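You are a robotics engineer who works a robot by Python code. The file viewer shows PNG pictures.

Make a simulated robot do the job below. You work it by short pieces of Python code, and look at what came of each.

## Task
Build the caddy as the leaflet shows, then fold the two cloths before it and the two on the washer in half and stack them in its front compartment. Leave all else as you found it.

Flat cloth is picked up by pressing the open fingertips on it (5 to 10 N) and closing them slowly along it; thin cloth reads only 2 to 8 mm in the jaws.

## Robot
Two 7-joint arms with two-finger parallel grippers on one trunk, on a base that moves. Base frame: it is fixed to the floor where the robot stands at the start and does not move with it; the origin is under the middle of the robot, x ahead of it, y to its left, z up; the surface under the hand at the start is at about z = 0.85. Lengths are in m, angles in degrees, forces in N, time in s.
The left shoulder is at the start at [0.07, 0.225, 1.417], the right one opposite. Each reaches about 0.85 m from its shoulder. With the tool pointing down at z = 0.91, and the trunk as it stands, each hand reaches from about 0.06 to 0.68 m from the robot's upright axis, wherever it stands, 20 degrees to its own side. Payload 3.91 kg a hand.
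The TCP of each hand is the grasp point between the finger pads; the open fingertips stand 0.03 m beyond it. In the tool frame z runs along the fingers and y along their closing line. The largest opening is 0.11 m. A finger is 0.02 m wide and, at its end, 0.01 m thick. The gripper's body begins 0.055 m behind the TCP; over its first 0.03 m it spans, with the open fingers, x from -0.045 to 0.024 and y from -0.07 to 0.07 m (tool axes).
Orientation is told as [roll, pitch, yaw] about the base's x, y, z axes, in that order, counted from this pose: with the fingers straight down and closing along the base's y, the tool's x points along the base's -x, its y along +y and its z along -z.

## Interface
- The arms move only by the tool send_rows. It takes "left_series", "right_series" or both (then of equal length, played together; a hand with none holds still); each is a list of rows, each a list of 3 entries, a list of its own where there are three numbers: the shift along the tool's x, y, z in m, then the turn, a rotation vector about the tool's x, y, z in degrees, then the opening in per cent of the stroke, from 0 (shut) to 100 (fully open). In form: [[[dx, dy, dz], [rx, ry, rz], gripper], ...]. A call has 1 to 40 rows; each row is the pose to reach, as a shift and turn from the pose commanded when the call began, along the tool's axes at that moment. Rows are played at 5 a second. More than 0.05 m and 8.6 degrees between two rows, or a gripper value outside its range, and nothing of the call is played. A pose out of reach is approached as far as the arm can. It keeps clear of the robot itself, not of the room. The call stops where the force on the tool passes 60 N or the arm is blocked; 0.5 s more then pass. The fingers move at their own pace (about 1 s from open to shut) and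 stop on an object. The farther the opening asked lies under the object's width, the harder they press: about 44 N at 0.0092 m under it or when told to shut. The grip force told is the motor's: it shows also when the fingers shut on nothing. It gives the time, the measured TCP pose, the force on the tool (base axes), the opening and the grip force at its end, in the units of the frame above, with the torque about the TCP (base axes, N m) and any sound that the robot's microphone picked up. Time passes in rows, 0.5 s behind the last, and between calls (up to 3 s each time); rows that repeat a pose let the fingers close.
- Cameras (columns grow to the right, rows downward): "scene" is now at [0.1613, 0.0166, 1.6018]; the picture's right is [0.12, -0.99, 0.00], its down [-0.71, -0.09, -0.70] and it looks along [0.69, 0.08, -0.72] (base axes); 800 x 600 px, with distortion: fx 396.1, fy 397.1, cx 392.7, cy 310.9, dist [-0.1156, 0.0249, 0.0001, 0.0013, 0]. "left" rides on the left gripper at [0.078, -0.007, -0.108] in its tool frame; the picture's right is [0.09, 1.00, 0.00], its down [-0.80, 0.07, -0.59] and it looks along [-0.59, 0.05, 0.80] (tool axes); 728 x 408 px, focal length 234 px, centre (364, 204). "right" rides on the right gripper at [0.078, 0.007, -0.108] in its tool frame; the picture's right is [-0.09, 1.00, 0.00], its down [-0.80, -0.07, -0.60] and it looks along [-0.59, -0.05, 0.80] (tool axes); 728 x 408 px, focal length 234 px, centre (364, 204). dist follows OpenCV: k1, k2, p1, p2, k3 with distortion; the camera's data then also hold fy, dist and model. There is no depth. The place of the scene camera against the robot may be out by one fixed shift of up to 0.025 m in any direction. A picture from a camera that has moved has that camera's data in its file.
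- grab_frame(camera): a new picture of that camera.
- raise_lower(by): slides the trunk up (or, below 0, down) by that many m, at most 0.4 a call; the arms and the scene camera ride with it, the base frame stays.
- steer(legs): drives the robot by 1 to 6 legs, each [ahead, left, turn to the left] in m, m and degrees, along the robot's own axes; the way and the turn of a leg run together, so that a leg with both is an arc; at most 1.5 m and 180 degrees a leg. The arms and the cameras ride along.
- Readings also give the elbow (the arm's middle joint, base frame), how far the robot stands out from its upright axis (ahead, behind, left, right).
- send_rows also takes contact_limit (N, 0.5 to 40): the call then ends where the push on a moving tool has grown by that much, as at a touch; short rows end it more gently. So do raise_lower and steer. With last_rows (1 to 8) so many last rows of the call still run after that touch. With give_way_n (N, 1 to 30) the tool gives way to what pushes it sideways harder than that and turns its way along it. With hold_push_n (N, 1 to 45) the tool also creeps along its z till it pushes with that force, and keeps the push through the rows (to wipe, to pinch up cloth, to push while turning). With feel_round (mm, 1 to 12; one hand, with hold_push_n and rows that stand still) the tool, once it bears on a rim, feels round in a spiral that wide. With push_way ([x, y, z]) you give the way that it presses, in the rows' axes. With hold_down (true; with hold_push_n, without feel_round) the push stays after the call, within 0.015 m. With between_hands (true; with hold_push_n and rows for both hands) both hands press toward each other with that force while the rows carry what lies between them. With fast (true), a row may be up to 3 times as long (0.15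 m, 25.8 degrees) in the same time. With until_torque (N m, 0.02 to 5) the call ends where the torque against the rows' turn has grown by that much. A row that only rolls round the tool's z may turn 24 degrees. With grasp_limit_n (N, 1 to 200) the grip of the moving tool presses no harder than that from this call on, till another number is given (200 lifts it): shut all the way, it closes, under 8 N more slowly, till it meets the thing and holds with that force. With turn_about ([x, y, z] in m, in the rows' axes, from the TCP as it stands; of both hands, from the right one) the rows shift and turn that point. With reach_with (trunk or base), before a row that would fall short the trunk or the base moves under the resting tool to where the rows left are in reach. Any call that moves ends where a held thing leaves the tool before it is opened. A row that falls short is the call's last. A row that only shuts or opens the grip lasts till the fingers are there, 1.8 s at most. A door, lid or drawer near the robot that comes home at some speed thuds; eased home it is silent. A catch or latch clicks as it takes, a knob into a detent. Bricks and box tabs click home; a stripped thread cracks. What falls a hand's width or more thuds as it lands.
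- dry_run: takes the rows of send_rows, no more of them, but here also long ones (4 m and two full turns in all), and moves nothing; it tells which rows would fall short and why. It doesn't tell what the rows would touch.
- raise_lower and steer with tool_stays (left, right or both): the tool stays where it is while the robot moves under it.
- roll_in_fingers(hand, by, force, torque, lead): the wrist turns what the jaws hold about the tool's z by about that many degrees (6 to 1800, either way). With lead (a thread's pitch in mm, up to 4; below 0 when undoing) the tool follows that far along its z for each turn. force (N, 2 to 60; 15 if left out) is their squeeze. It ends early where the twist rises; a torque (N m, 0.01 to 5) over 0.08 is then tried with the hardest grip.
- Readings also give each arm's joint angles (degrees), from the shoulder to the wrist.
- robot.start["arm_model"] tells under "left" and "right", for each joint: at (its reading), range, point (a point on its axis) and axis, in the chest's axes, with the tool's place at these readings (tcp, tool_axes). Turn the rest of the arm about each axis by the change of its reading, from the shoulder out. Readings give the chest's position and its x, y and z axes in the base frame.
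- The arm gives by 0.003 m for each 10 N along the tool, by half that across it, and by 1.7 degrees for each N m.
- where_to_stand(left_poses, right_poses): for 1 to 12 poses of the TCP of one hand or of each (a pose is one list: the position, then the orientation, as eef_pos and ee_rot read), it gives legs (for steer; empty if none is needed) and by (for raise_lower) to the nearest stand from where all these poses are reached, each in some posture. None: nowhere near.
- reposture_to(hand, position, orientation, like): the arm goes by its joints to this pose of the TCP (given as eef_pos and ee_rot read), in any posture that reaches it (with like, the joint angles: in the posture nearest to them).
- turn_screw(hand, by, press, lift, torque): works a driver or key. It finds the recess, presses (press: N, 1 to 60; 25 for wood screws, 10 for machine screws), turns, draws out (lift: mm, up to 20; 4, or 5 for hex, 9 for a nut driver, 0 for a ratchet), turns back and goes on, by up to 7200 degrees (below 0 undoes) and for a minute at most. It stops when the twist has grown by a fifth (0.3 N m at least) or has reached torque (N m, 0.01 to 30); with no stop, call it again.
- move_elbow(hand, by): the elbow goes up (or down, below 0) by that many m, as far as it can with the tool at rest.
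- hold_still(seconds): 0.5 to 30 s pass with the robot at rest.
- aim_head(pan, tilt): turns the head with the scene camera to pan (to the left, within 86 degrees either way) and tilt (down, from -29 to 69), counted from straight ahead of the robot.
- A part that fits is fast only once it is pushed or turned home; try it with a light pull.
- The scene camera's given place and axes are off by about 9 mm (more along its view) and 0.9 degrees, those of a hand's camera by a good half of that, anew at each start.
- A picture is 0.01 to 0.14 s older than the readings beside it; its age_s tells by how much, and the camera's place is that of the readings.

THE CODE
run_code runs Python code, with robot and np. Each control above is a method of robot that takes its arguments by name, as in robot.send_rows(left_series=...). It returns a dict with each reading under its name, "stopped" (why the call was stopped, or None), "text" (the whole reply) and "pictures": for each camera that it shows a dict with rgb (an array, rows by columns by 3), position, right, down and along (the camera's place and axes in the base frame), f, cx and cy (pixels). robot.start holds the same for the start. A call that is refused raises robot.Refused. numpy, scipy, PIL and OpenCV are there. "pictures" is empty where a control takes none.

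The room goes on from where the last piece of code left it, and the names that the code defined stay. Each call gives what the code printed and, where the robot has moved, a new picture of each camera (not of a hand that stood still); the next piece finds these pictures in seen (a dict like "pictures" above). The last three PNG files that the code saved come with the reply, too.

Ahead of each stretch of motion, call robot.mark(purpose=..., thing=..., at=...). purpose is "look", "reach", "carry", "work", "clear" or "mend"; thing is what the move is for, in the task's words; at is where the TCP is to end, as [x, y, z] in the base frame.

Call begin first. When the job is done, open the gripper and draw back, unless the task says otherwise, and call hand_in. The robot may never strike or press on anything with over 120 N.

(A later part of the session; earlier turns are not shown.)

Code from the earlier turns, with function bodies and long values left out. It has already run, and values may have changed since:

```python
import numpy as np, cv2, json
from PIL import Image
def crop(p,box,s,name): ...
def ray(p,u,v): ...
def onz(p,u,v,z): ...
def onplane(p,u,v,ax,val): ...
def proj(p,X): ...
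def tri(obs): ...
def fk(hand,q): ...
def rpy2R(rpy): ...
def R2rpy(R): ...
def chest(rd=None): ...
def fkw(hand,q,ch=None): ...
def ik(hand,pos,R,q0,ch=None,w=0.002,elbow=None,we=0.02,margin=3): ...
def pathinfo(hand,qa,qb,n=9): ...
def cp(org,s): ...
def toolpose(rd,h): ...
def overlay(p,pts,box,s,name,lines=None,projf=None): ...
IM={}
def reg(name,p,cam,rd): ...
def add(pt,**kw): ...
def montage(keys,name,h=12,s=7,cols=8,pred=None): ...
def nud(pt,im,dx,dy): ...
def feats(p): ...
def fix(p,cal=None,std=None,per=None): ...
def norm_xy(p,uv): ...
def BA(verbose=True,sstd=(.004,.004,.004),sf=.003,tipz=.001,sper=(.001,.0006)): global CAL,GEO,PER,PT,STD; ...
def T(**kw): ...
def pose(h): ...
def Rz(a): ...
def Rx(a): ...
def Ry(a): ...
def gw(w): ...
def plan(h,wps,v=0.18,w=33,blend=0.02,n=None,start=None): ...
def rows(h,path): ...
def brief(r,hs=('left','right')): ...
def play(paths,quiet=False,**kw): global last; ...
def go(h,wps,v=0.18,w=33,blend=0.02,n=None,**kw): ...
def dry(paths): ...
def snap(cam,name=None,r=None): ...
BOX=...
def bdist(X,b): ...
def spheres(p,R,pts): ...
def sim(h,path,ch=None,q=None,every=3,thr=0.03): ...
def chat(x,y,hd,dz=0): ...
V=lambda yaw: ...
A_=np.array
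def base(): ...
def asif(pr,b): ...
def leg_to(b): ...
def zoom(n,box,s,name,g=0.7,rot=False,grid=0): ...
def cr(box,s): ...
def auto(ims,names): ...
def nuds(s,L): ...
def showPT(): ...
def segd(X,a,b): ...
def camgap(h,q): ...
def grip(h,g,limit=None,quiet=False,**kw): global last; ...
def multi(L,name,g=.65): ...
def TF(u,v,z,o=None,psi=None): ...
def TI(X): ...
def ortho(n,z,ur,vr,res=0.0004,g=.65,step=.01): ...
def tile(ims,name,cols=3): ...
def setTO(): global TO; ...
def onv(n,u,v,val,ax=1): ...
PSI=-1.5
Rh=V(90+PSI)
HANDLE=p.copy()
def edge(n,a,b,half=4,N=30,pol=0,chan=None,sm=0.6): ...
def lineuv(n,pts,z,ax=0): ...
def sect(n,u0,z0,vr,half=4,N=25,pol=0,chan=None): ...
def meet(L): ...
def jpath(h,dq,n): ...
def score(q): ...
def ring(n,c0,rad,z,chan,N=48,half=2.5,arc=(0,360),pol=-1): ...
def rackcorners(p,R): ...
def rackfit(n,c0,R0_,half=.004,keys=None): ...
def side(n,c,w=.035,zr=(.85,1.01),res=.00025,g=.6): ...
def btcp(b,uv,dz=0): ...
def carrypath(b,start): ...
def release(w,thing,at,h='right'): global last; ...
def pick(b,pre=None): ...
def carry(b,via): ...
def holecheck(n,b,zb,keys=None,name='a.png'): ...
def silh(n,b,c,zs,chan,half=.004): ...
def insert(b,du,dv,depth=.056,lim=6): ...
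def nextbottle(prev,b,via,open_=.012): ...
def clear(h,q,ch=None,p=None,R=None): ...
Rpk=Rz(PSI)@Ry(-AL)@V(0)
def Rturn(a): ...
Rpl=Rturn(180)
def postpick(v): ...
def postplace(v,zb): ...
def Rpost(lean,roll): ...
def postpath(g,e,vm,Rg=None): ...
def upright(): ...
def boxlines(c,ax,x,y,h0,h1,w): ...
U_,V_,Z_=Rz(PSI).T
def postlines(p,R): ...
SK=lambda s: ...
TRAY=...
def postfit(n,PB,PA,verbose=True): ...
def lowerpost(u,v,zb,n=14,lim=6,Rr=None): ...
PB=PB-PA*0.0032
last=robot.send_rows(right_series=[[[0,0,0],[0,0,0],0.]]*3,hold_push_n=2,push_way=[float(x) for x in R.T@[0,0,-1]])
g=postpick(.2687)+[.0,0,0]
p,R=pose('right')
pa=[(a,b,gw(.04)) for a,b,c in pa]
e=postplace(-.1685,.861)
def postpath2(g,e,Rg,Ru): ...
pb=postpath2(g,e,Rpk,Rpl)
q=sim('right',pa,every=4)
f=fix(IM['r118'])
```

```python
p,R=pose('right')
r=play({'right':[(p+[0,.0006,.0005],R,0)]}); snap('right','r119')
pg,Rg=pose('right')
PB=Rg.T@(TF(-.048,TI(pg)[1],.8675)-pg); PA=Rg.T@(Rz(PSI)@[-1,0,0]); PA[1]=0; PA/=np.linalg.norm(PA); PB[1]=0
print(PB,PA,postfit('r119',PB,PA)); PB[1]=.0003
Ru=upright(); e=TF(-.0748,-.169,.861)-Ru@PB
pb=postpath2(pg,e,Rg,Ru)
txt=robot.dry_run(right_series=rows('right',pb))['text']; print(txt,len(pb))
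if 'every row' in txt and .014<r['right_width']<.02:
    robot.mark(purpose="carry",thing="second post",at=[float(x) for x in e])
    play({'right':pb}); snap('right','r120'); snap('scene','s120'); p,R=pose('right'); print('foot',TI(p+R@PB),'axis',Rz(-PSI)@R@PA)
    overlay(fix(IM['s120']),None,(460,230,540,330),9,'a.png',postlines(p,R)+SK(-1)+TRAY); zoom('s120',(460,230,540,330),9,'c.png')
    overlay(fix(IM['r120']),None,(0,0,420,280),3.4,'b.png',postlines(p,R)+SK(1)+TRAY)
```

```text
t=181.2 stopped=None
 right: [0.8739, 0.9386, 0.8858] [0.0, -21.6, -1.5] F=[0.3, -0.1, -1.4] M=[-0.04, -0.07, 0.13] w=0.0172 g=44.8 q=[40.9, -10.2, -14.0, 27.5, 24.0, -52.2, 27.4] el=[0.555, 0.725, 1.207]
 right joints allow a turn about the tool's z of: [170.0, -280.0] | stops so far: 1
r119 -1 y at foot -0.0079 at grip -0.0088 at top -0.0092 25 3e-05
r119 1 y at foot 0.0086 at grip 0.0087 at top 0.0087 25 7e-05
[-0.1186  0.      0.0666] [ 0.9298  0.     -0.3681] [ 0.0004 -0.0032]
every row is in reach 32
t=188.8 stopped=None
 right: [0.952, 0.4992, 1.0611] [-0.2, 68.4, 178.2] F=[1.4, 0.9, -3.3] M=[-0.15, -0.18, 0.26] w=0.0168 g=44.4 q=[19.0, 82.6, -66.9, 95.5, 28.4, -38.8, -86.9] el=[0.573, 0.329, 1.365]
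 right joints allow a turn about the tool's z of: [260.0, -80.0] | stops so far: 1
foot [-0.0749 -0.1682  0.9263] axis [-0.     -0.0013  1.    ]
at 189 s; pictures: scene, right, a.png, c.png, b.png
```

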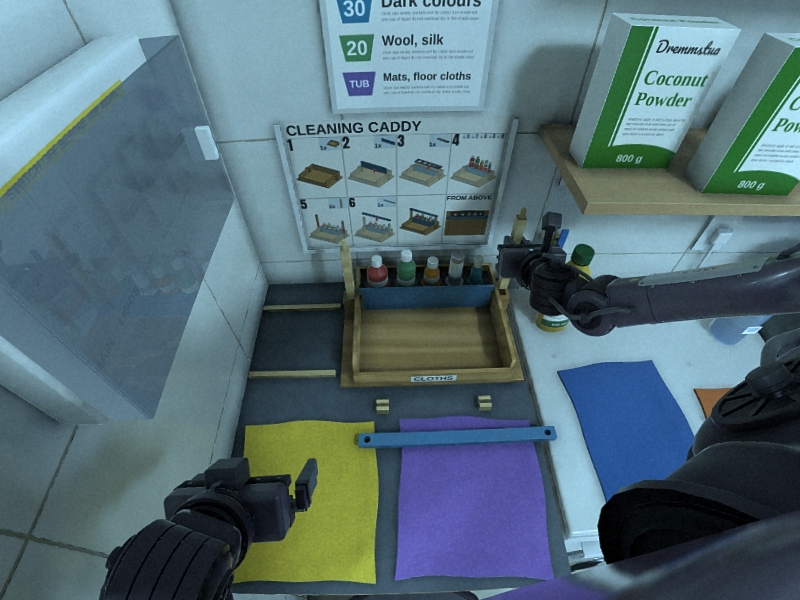

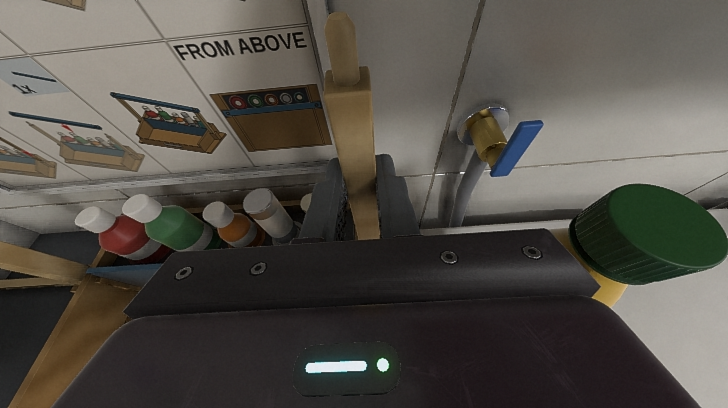

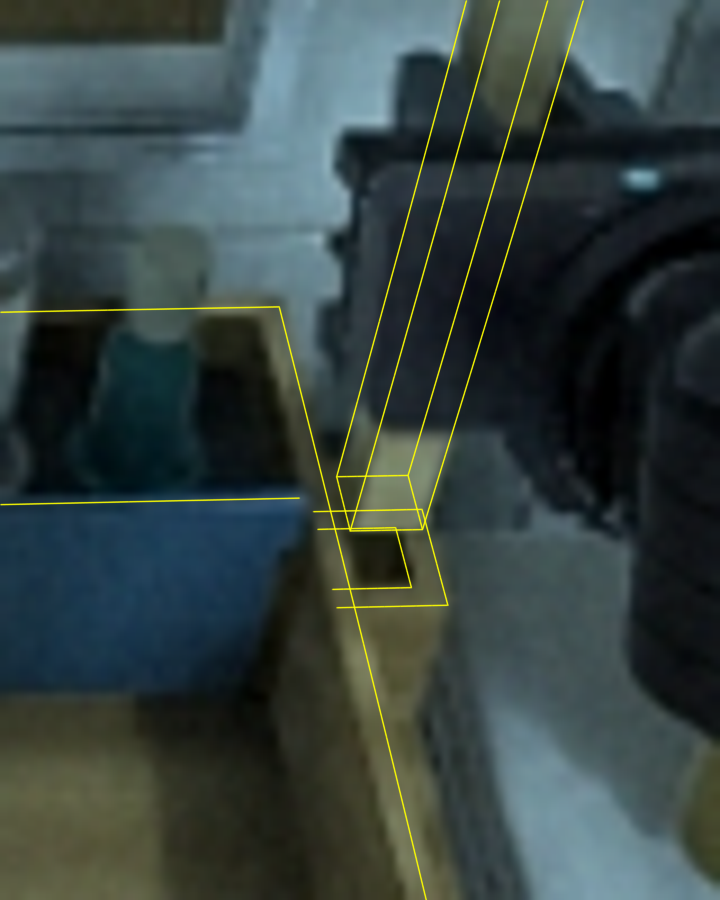

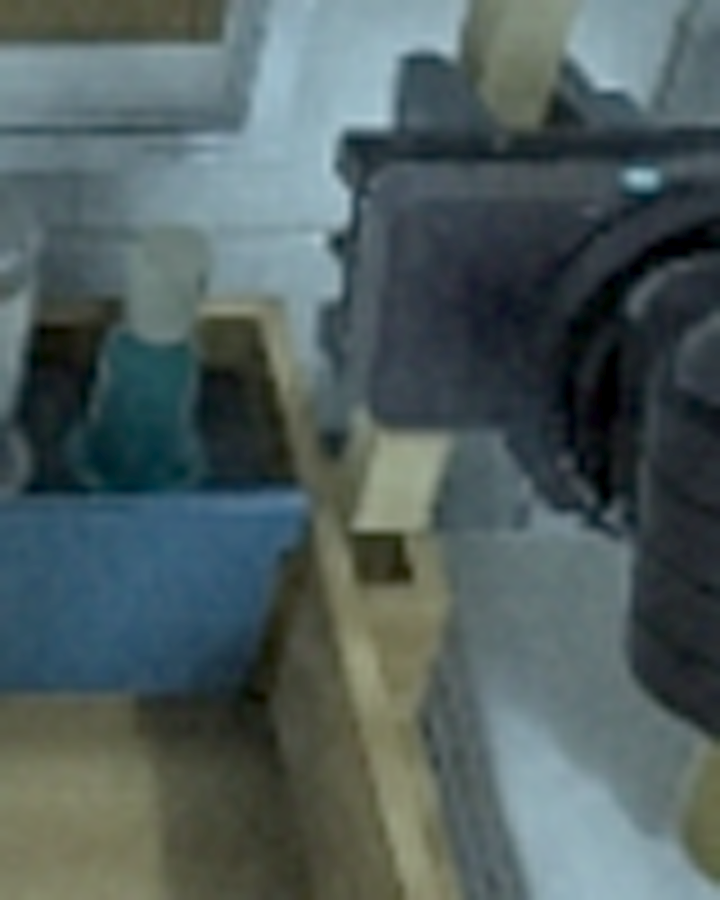

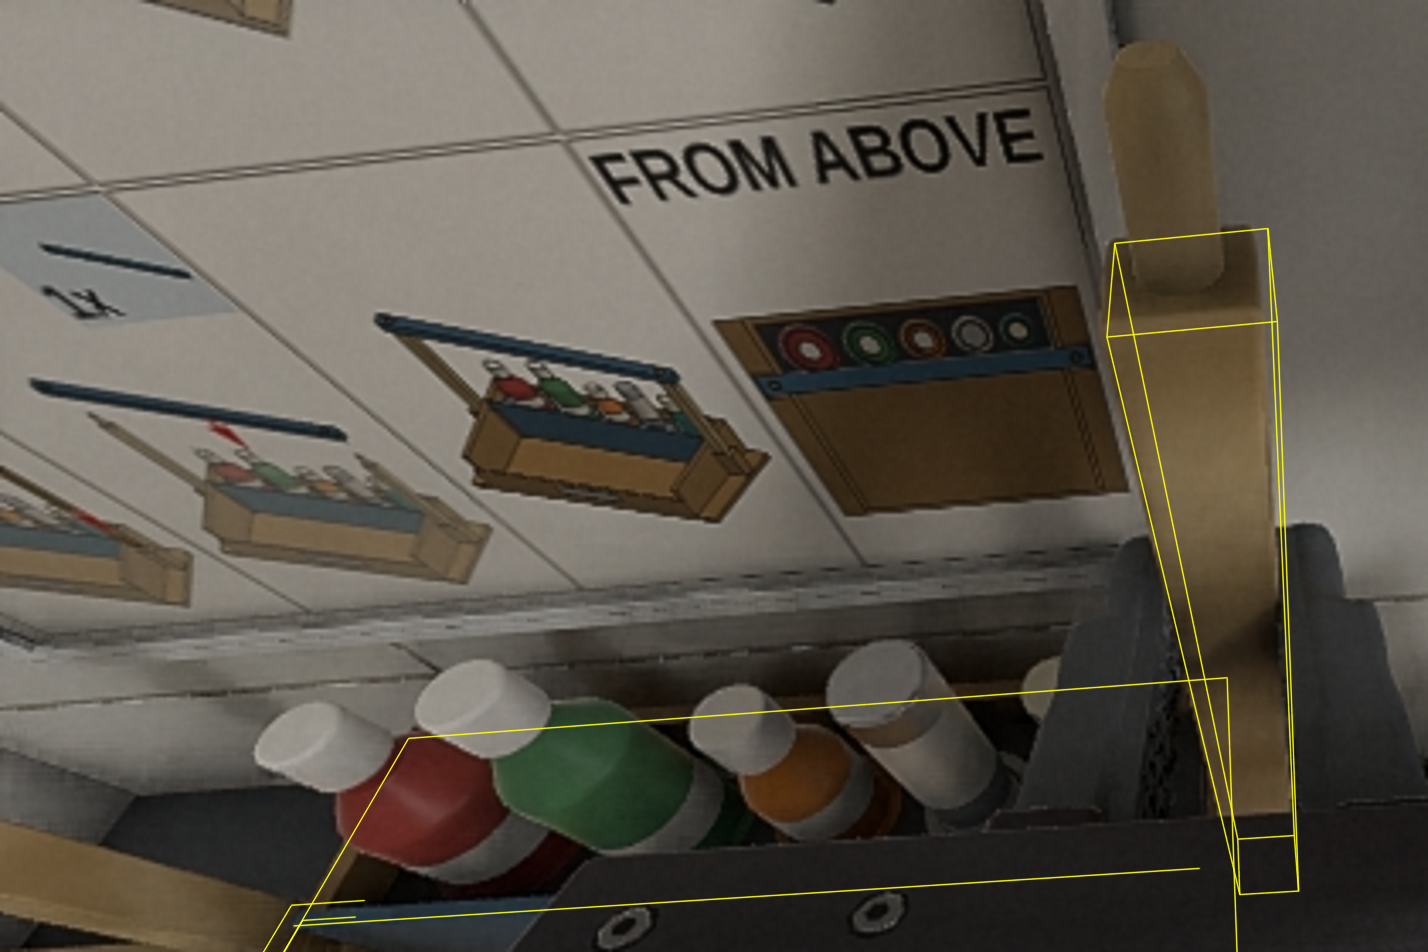

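```python
robot.mark(purpose="work",thing="second post",at=[float(x) for x in TF(-.0746,-.168,.861)-Ru@PB])
lowerpost(-.0746,-.168,.854); snap('right','r121'); snap('scene','s121')
```

```text
t=192.6 stopped=stopped in row 15 (right hand): the force on the tool changed by as much as was asked; the commanded pose now lies on the row's line, as far along as the tool got
 right: [0.9527, 0.4996, 0.9967] [-0.3, 68.3, 178.2] F=[0.1, 1.9, -0.3] M=[-0.39, -0.01, 0.06] w=0.0168 g=43.7 q=[21.1, 72.6, -73.4, 83.6, 33.7, -35.2, -88.5] el=[0.581, 0.35, 1.317]
 right joints allow a turn about the tool's z of: [360.0, -90.0] | stops so far: 1 | stopped in row 15 (right hand): the force on the tool changed by as much as was asked; the commanded pose now lies on the row's line, as far along as the tool got
foot [-0.0745 -0.1677  0.8619] axis [ 0.0017 -0.0019  1.    ]
at 193 s; pictures: scene, right
```

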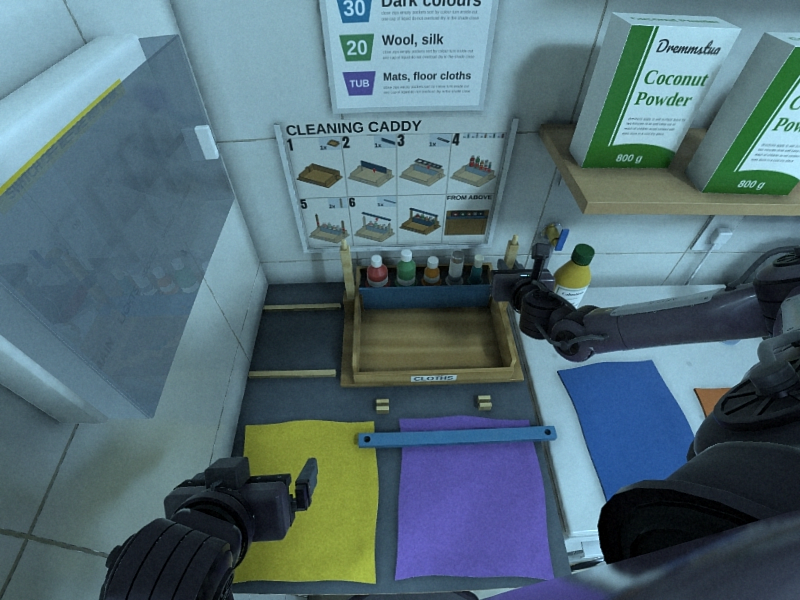

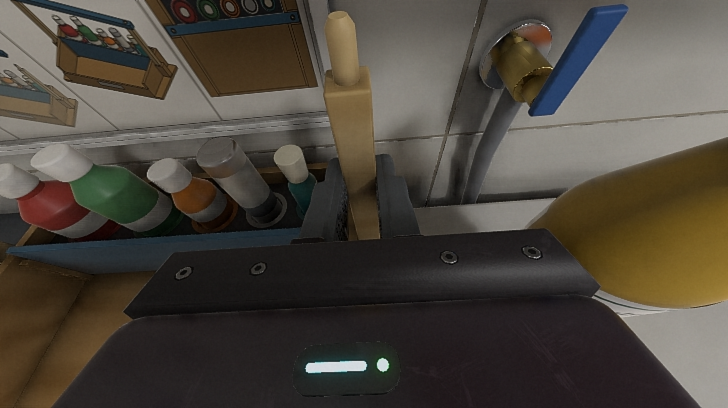

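```python
def blob(n,uv,rad=5):
    g=cv2.GaussianBlur(IM[n]['rgb'].astype(np.float32)@A_([0,.3,.7],np.float32),(0,0),.4); u,v=int(round(uv[0])),int(round(uv[1])); w=g[v-rad:v+rad+1,u-rad:u+rad+1]
    ys,xs=np.mgrid[v-rad:v+rad+1,u-rad:u+rad+1]; m=(xs-uv[0])**2+((ys-uv[1])*1.15)**2<=(rad-.8)**2; bg=np.percentile(w[m],80); k=np.clip((bg-w)/(bg-w[m].min())-.3,0,.4)*m
    return (xs*k).sum()/k.sum(),(ys*k).sum()/k.sum()
for n in('s121','s120','s118','s14'):
    L=[]
    for uv in((367,437.5),(548.5,432)):
        c_=blob(n,uv); L.append(TI(onz(fix(IM[n]),*c_,.870)))
    print(n,L,np.linalg.norm(L[0]-L[1]).round(4))
multi([('s121',(350,422,390,452),12),('s121',(525,417,565,447),12)],'a.png')
print(TI(HANDLE))
BOX['postR']=(list(TF(-.085,-.178,.86)),list(TF(-.065,-.158,1.072)))
gh=HANDLE+[0,0,.001]; p,R=pose('right')
pa=plan('right',[(p+Rz(PSI)@[-.06,0.003,.02],Rpl,None),(TF(-.21,-.11,1.04),Rpost(62,170),None),(TF(-.29,-.07,1.02),Rpost(35,110),None),(gh+[0.015,0,.085],Ry(-10)@Rh,None),(gh+[0,0,.04],Rh,None),(gh,Rh,None)],w=42,blend=.015)
top=TF(-.0748,0,1.0515+.0306)
pb=plan('right',[(gh+[0,0,.04],Rh,None),([0.72,0.65,1.03],Ry(-18)@Rh,None),([0.87,0.665,1.125],Ry(-20)@Rh,None),(top+[0,0,.042],Rh,None),(top+[0,0,.026],Rh,None),(top,Rh,None)],start=(gh,Rh))
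q=sim('right',pa,every=3); sim('right',pb,q=q,every=3); dry({'right':pa}); dry({'right':pa+pb})
```

```text
s121 [array([-0.3924,  0.1282,  0.87  ]), array([-0.3918, -0.2068,  0.87  ])] 0.335
s120 [array([-0.3925,  0.1281,  0.87  ]), array([-0.3916, -0.2067,  0.87  ])] 0.3348
s118 [array([-0.3927,  0.128 ,  0.87  ]), array([-0.3901, -0.208 ,  0.87  ])] 0.3361
s14 [array([-0.3924,  0.1281,  0.87  ]), array([-0.3914, -0.2046,  0.87  ])] 0.3327
[-0.3924 -0.0377  0.8846]
0 [0.944 0.5   1.   ] [ 21.  73. -74.  86.  35. -36. -89.] el [0.58 0.34 1.32]  {'ybottle': 0.011}
3 [0.86  0.537 1.03 ] [ 17.  81. -76. 107.  43. -48. -92.] el [0.57 0.32 1.35]  {}
6 [0.816 0.571 1.035] [ 16.  83. -71. 118.  29. -60. -66.] el [0.57 0.32 1.36]  {}
9 [0.786 0.587 1.027] [ 15.  84. -59. 122. -12. -62. -13.] el [0.57 0.32 1.37]  {}
12 [0.753 0.604 1.017] [ 16.  82. -52. 124. -38. -54.  28.] el [0.57 0.32 1.36]  {}
15 [0.686 0.631 0.979] [ 18.  70. -49. 120. -66. -44.  60.] el [0.58 0.35 1.31]  {}
18 [0.656 0.637 0.894] [ 16.  61. -52. 103. -63. -35.  53.] el [0.58 0.37 1.26]  {}
19 [0.656 0.637 0.886] [ 16.  60. -53. 102. -62. -35.  52.] el [0.58 0.38 1.26]  {}
0 [0.656 0.637 0.891] [ 16.  60. -52. 103. -63. -35.  53.] el [0.58 0.38 1.26]  {}
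3 [0.689 0.644 0.979] [ 21.  67. -48. 116. -72. -39.  65.] el [0.59 0.36 1.3 ]  {}
6 [0.76  0.654 1.055] [ 31.  67. -44. 116. -82. -39.  68.] el [0.61 0.37 1.31]  {}
9 [0.851 0.663 1.112] [ 62.  66. -65. 102. -82. -28.  62.] el [0.65 0.4  1.36]  {}
12 [0.95  0.666 1.124] [ 88.  46. -93.  56. -82.  -2.  41.] el [0.7  0.5  1.41]  {}
15 [0.975 0.667 1.082] [  86.   31. -103.   26.  -80.   11.   28.] el [0.7  0.58 1.39]  {'bwall': 0.01}
every row is in reach
every row is in reach
at 193 s; pictures: scene, a.png
```

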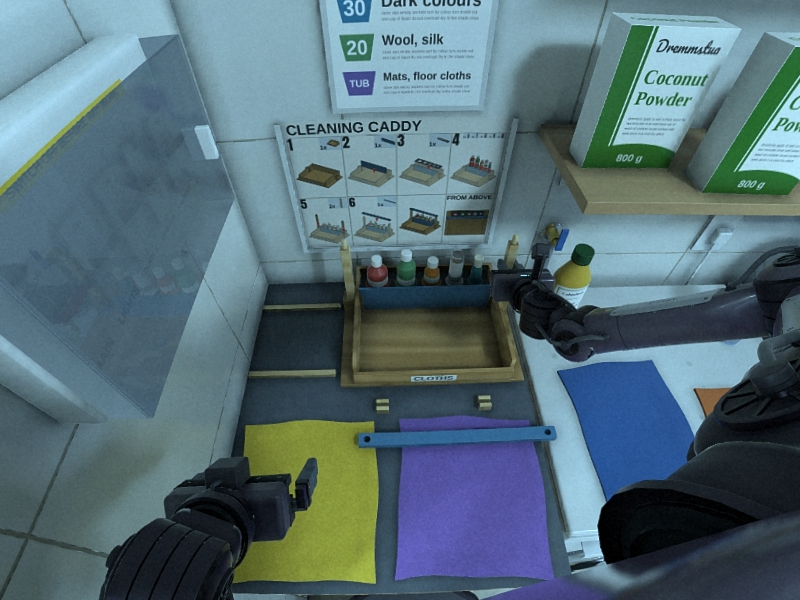

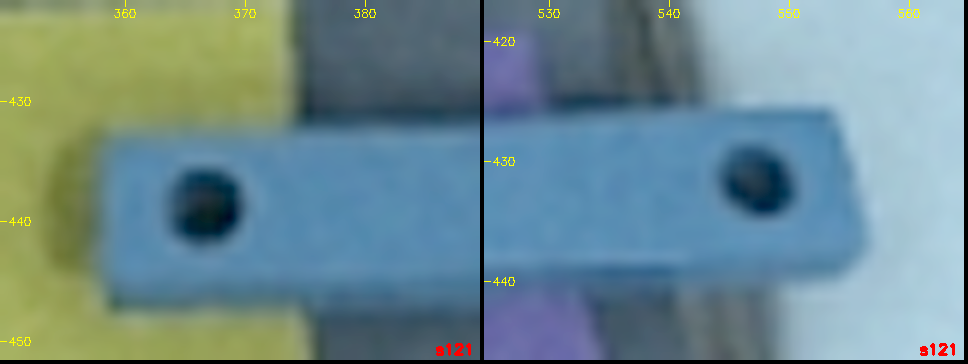

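```python
gh=TF(-.3922,-.0388,.8855)
release(.042,"second post",TF(-.21,-.11,1.04))
pa=plan('right',[(p+Rz(PSI)@[-.06,0.003,.02],Rpl,None),(TF(-.21,-.11,1.04),Rpost(62,170),None),(TF(-.29,-.07,1.02),Rpost(35,110),None),(gh+[0.015,0,.085],Ry(-10)@Rh,None),(gh+[0,0,.04],Rh,None),(gh+[0,0,.001],Rh,None)],w=42,blend=.015)
robot.mark(purpose="reach",thing="caddy handle",at=[float(x) for x in gh])
play({'right':pa[:6]}); snap('right','r122'); snap('scene','s122')
play({'right':pa[6:]}); snap('right','r123'); snap('scene','s123'); print(TI(pose('right')[0]))
Image.fromarray(IM['r122']['rgb']).save('a.png')
multi([('s123',(330,228,362,272),12),('s123',(496,225,528,269),12)],'b.png')
```

```text
t=195.1 stopped=None
 right: [0.826, 0.5644, 1.0376] [-24.9, 55.1, 147.0] F=[3.2, 2.0, -2.4] M=[-0.24, -0.07, -0.05] w=0.0419 g=0.0 q=[15.2, 82.6, -72.9, 116.1, 38.8, -56.0, -79.8] el=[0.568, 0.326, 1.3621]
 right joints allow a turn about the tool's z of: [330.0, -90.0] | stops so far: 1
t=198.5 stopped=None
 right: [0.6565, 0.6368, 0.8858] [-0.1, -0.3, 88.5] F=[0.2, 0.4, 1.6] M=[0.01, 0.23, 0.18] w=0.0419 g=0.0 q=[15.9, 61.3, -54.1, 102.4, -59.7, -34.3, 51.7] el=[0.578, 0.377, 1.267]
 right joints allow a turn about the tool's z of: [310.0, -230.0] | stops so far: 1
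[-0.3922 -0.0382  0.8858]
at 198 s; pictures: scene, right, a.png, b.png
```

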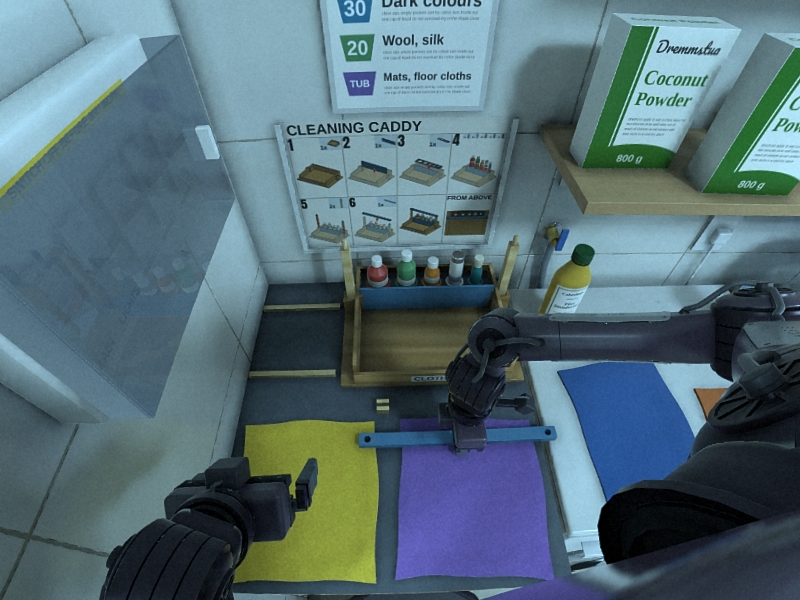

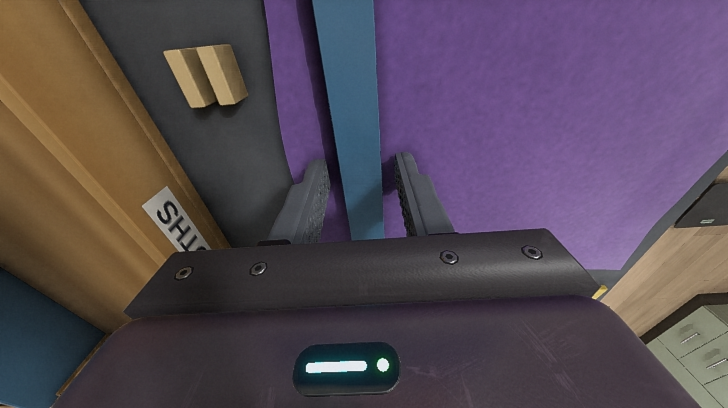

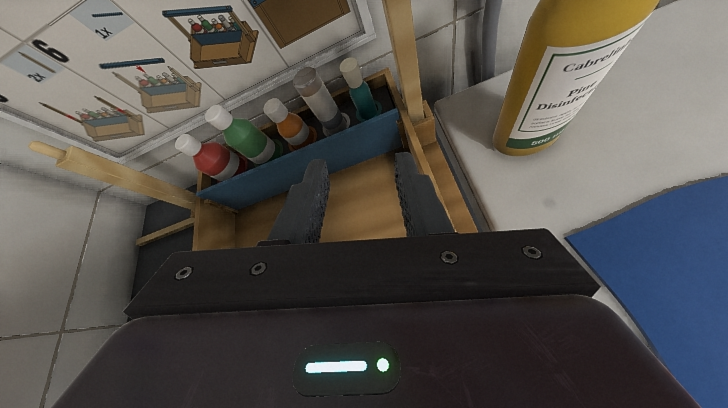

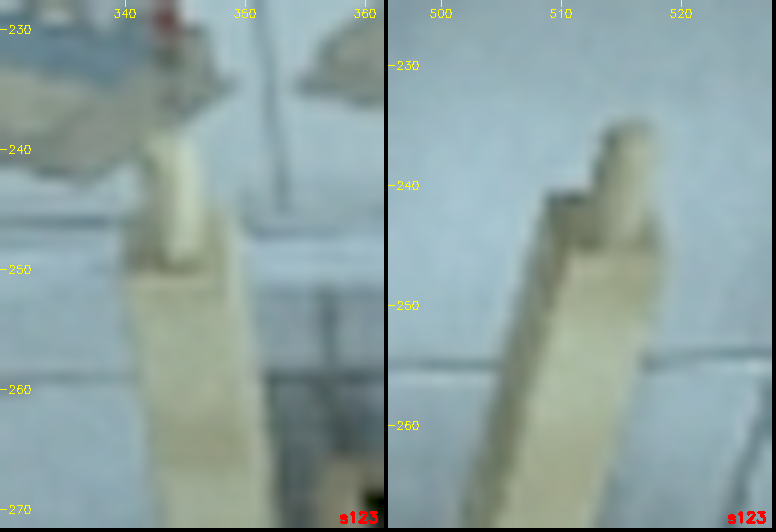

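```python
def pegl(u,v):
    L=boxlines(TF(u,v,.8619),Z_,U_,V_,0,.1895,.009); a=np.linspace(0,2*np.pi,13)
    for z,r_ in((1.0514,.005),(1.066,.005),(1.0705,.0033)): L.append([TF(u+r_*np.cos(t),v+r_*np.sin(t),z) for t in a])
    return L
LL=pegl(-.075,.1684)+pegl(-.0745,-.1677)
overlay(fix(IM['s123']),None,(330,228,362,272),14,'a.png',LL); overlay(fix(IM['s123']),None,(496,225,528,269),14,'b.png',LL)
tile([A_(Image.open('a.png')),A_(Image.open('b.png'))],'a.png',2)
overlay(fix(IM['r122']),None,(15,120,215,230),7,'b.png',LL); overlay(fix(IM['r122']),None,(360,0,460,140),6,'c.png',LL)
```

```text
at 198 s; pictures: a.png, b.png, c.png
```

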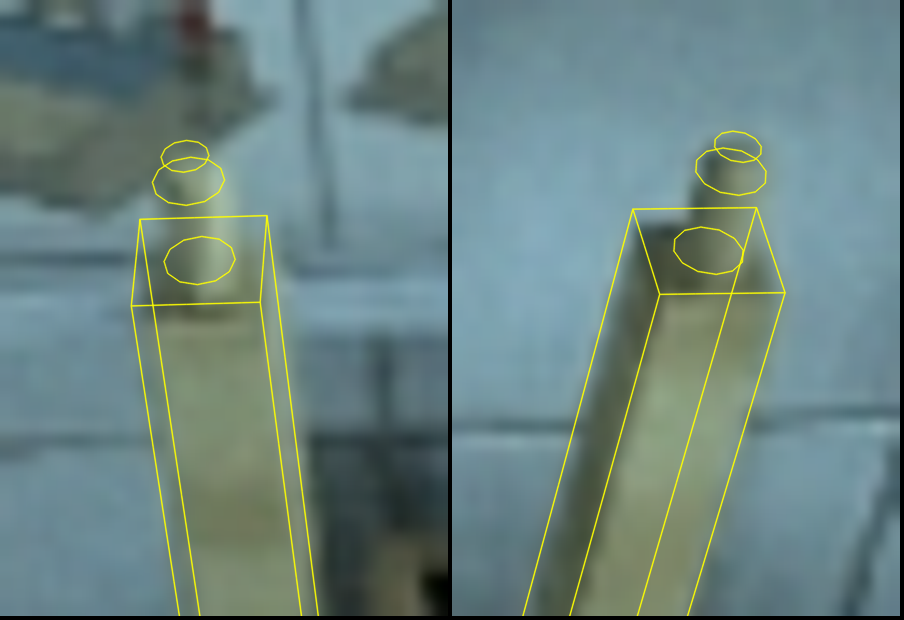

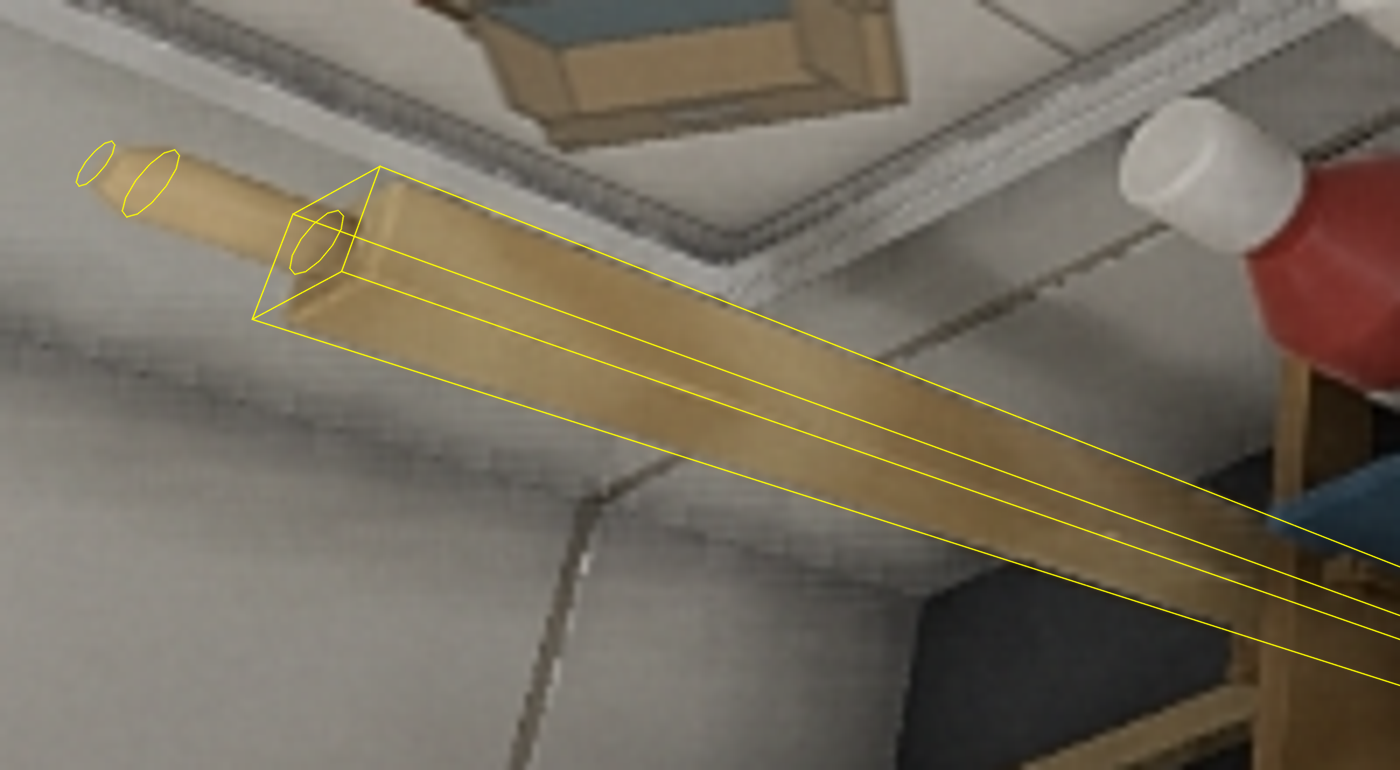

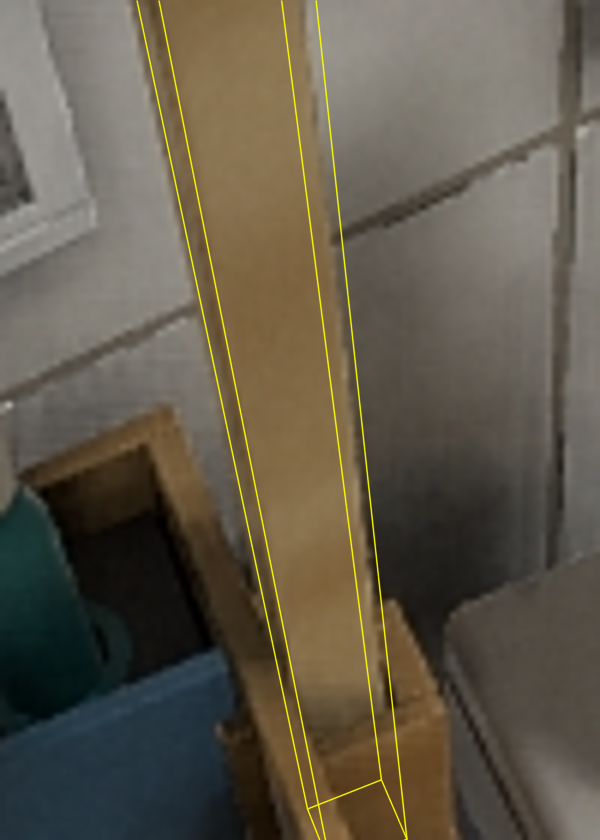

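```python
p,R=pose('right')
r=play({'right':[(p+[0,0,.0003],R,0)]}); snap('right','r124'); snap('scene','s124')
pg,Rg=pose('right')
L=[TI(onz(fix(IM['s124']),*blob('s124',uv),.8695)) for uv in((366.6,438.7),(547.3,431.7))]; print(L,np.linalg.norm(L[0]-L[1]))
hcen=(L[0]+L[1])/2; HB=Rg.T@(TF(TI(pg)[0],hcen[1],.854)-pg); print(HB)
Rt=Rz(90+PSI-R2rpy(Rg)[2])@Rg
top=TF(-.0745,.0005,1.0485)-Rt@HB
pb=plan('right',[(pg+[0,0,.04],Rg,None),([0.72,0.65,1.03],Ry(-18)@Rt,None),([0.87,0.665,1.125],Ry(-18)@Rt,None),(top+[-.004,0,.048],Rt,None),(top+[0,0,.026],Rt,None)],blend=.014)
sim('right',pb+[(top,Rt)],every=3); print([TI(p_+R_@HB).round(3) for p_,R_,_ in pb[6:]])
txt=robot.dry_run(right_series=rows('right',pb+[(top,Rt,0)]))['text']; print(txt,len(pb))
if 'every row' in txt and .02<r['right_width']<.026:
    robot.mark(purpose="carry",thing="caddy handle",at=[float(x) for x in top])
    play({'right':pb}); snap('right','r125'); snap('scene','s125'); p,R=pose('right'); print(TI(p+R@HB))
    multi([('s125',(325,215,365,265),12),('s125',(492,210,532,260),12)],'b.png')
```

```text
t=199.6 stopped=None
 right: [0.6566, 0.6369, 0.886] [-0.4, -0.3, 88.5] F=[-0.1, 0.5, -0.2] M=[0.01, 0.21, 0.15] w=0.0231 g=43.8 q=[15.7, 61.4, -54.1, 102.7, -59.4, -34.6, 51.7] el=[0.577, 0.377, 1.268]
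 right joints allow a turn about the tool's z of: [310.0, -230.0] | stops so far: 1
[array([-0.3922,  0.1283,  0.8695]), array([-0.3907, -0.2068,  0.8695])] 0.33506577759358314
[0.0013 0.0002 0.032 ]
0 [0.657 0.637 0.895] [ 17.  61. -54. 104. -62. -35.  54.] el [0.58 0.37 1.27]  {}
3 [0.693 0.644 0.986] [ 22.  68. -49. 117. -71. -39.  65.] el [0.59 0.36 1.3 ]  {}
6 [0.764 0.654 1.058] [ 32.  67. -44. 116. -82. -38.  67.] el [0.61 0.37 1.31]  {}
9 [0.852 0.663 1.114] [ 64.  66. -66. 101. -82. -26.  61.] el [0.65 0.4  1.36]  {}
12 [0.953 0.668 1.128] [ 90.  45. -95.  54. -82.   1.  40.] el [0.7  0.51 1.41]  {}
15 [0.975 0.668 1.08 ] [  86.   32. -103.   28.  -79.   11.   29.] el [0.7  0.58 1.39]  {'bwall': 0.01}
[array([-0.275, -0.019,  1.028]), array([-0.246, -0.015,  1.046]), array([-0.217, -0.011,  1.064]), array([-0.188, -0.008,  1.083]), array([-0.157, -0.005,  1.094]), array([-0.126, -0.003,  1.095]), array([-0.095, -0.001,  1.096]), array([-0.076,  0.   ,  1.083]), array([-0.075,  0.   ,  1.074])]
every row is in reach 15
t=203.2 stopped=None
 right: [0.9785, 0.6687, 1.1061] [-0.4, -0.3, 88.6] F=[0.5, 0.0, 0.2] M=[0.05, 0.14, 0.13] w=0.0231 g=44.3 q=[88.8, 34.3, -101.7, 31.9, -81.8, 10.0, 29.7] el=[0.704, 0.568, 1.406]
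 right joints allow a turn about the tool's z of: [140.0, -220.0] | stops so far: 1
[-0.0712  0.0009  1.0741]
at 203 s; pictures: scene, right, b.png
```

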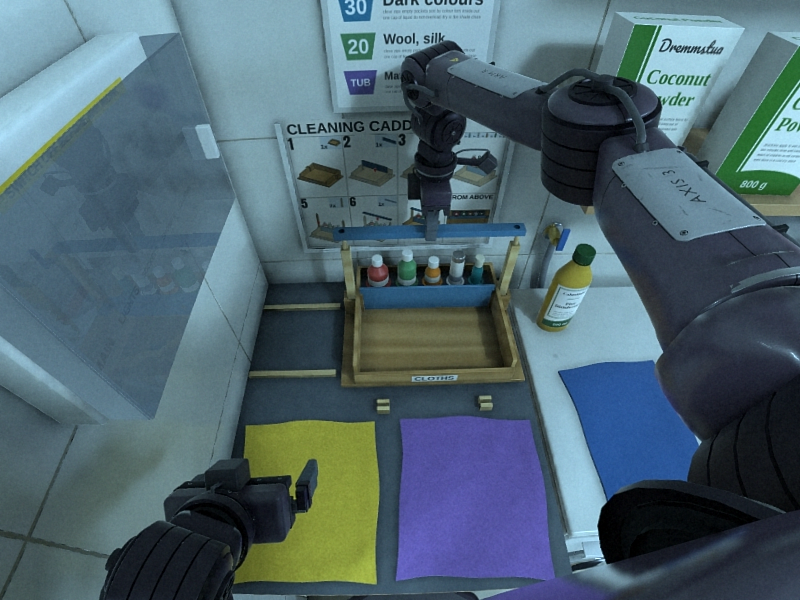

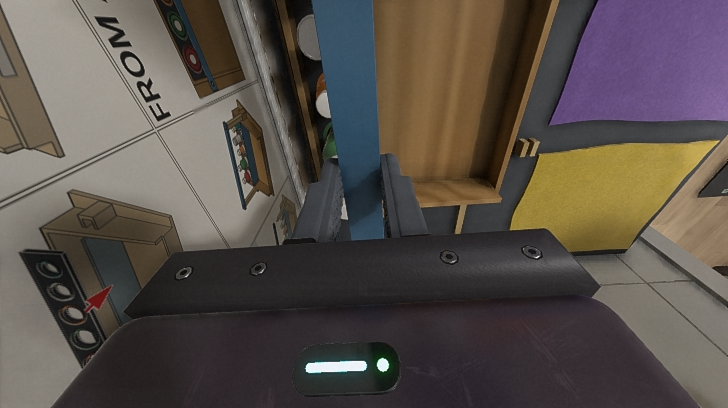

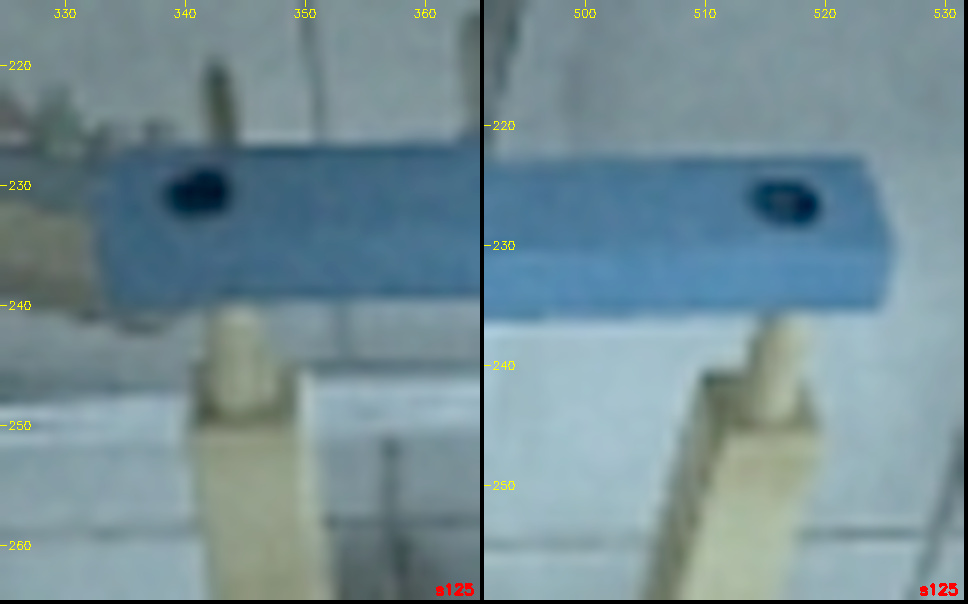

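```python
f=fix(IM['s125'])
for uv in((341.2,230.6),(516.7,226.4)): c_=blob('s125',uv,4); print('hole',np.round(c_,2),TI(onz(f,*c_,1.0896)))
LL=[]
for u,v in((-.0745,.168),(-.0745,-.167)):
    LL+=boxlines(TF(u,v,.8619),Z_,U_,V_,0,.1866,.009); a=np.linspace(0,2*np.pi,13)
    for z,r_ in((1.0485,.005),(1.064,.005)): LL.append([TF(u+r_*np.cos(t),v+r_*np.sin(t),z) for t in a])
overlay(f,None,(330,222,360,266),14,'a.png',LL); overlay(f,None,(498,218,528,262),14,'b.png',LL)
tile([A_(Image.open('a.png')),A_(Image.open('b.png'))],'a.png',2)
zt=1.0896
print(lineuv('r125',edge('r125',(314,8),(336,145),half=4,chan=[-1,0,1]),zt)); print(lineuv('r125',edge('r125',(374,8),(380,145),half=4,chan=[-1,0,1]),zt))
for n in('r9','r12','r17','r125'):
    try: print(n,sect(n,-.272,.897,(-.05,.1),half=4))
    except Exception as ex: print(n,ex)
tile([ortho(n,.897,(-.30,-.24),(-.1,.18),.0002,g=.5) for n in('r17','r9','r125')],'b.png',1)
```

```text
hole [341.17 230.6 ] [-0.0744  0.1695  1.0896]
hole [516.89 226.26] [-0.0718 -0.1648  1.0896]
at0 -0.0589 mid -0.0587 slope -0.19 deg rms 0.0001 range -0.077..-0.021
at0 -0.0821 mid -0.0820 slope -0.12 deg rms 0.0000 range -0.075..-0.019
r9 ((np.float64(-0.1246418877606756), np.float64(1.112639398787524)), (-0.27495381910192584, 0.897), 7.372210384362643e-05)
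r12 ((np.float64(-0.29752656292012447), np.float64(1.0089781376012916)), (-0.2721647623809304, 0.897), 0.00034938175415644146)
r17 ((np.float64(-0.08555079447556753), np.float64(1.114197658582359)), (-0.27138223807049067, 0.897), 0.0031932862194930522)
r125 ((np.float64(-0.07782960648396582), np.float64(1.207857320064264)), (-0.2679074467324273, 0.897), 5.086998932357645e-05)
at 203 s; pictures: a.png, b.png
```

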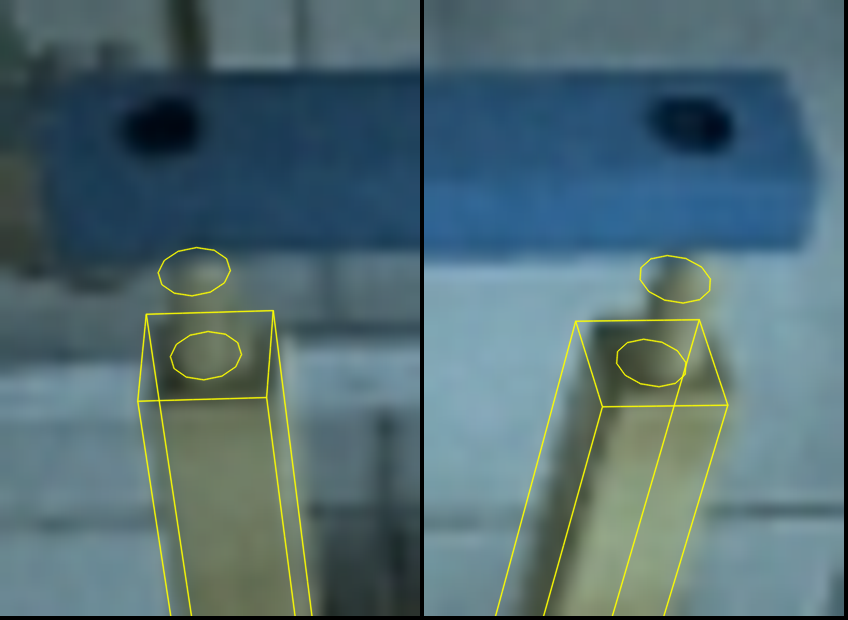

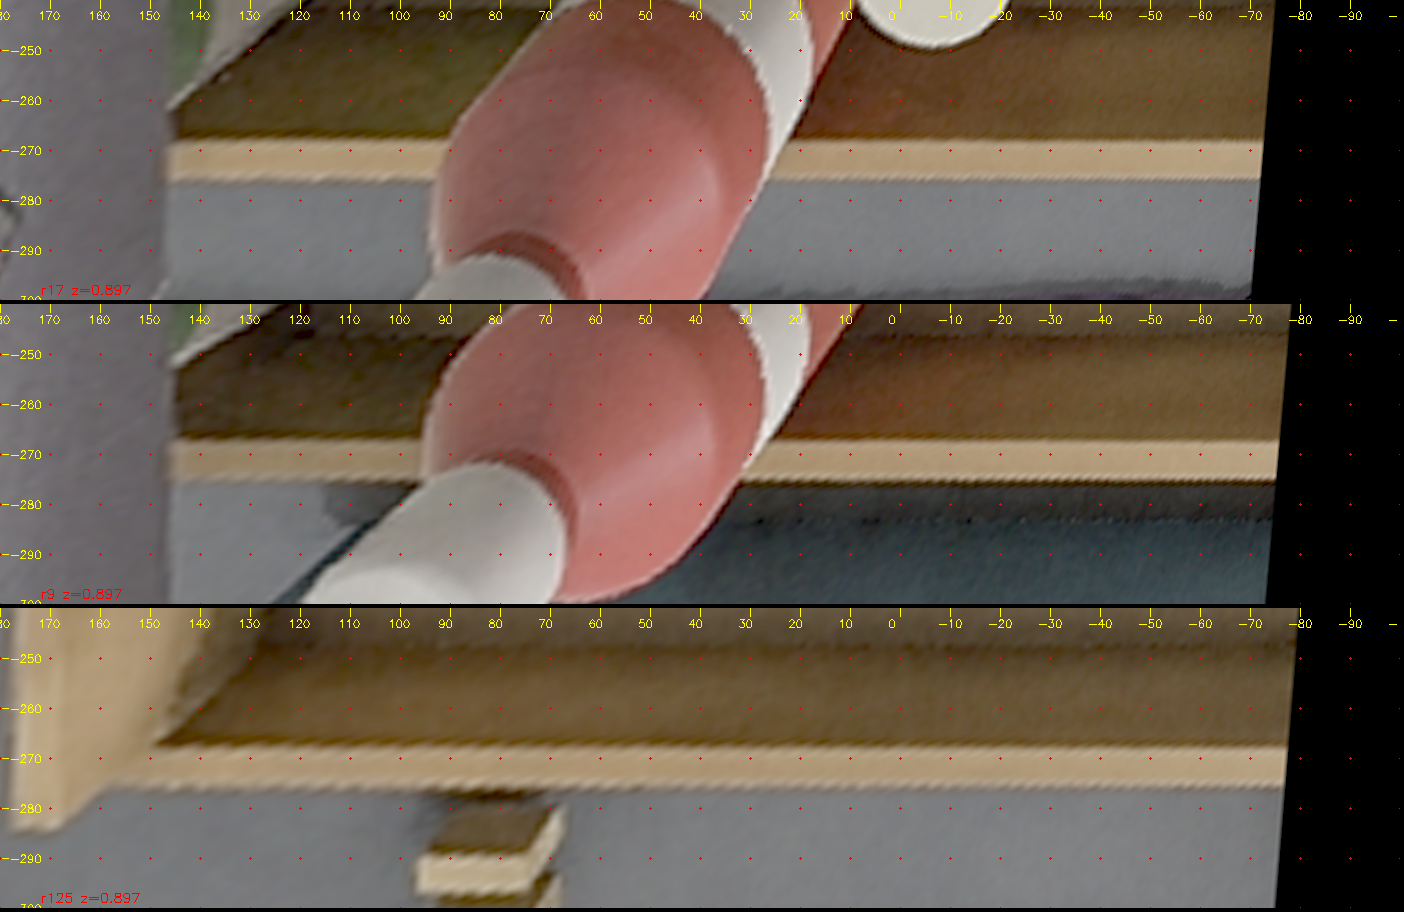

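```python
p,R=pose('right'); dlt=Rz(PSI)@[-.0033,-.0022,0]; R1=Rz(-.25)@R
robot.mark(purpose="work",thing="caddy handle",at=[float(x) for x in p+dlt-[0,0,.0255]])
pth=[(p+dlt*.6,R1,0),(p+dlt+[0,0,-.001],R1,0)]+[(p+dlt+[0,0,-z],R1,0) for z in np.linspace(.004,.033,10)]
r=play({'right':pth},contact_limit=8); p,R=pose('right'); print(TI(p+R@HB)); snap('right','r126'); snap('scene','s126')
multi([('s126',(325,220,365,270),12),('s126',(492,215,532,265),12)],'b.png')
```

```text
t=205.2 stopped=stopped in row 8 (right hand): the force on the tool changed by as much as was asked; the commanded pose now lies on the row's line, as far along as the tool got
 right: [0.974, 0.6676, 1.0931] [0.0, -1.2, 88.2] F=[1.0, -0.1, 1.8] M=[0.32, 0.19, 0.1] w=0.0231 g=43.8 q=[91.6, 36.1, -113.4, 38.9, -75.5, 19.1, 36.6] el=[0.704, 0.557, 1.414]
 right joints allow a turn about the tool's z of: [140.0, -230.0] | stops so far: 1 | stopped in row 8 (right hand): the force on the tool changed by as much as was asked; the commanded pose now lies on the row's line, as far along as the tool got
[-0.0759  0.0002  1.0611]
at 205 s; pictures: scene, right, b.png
```

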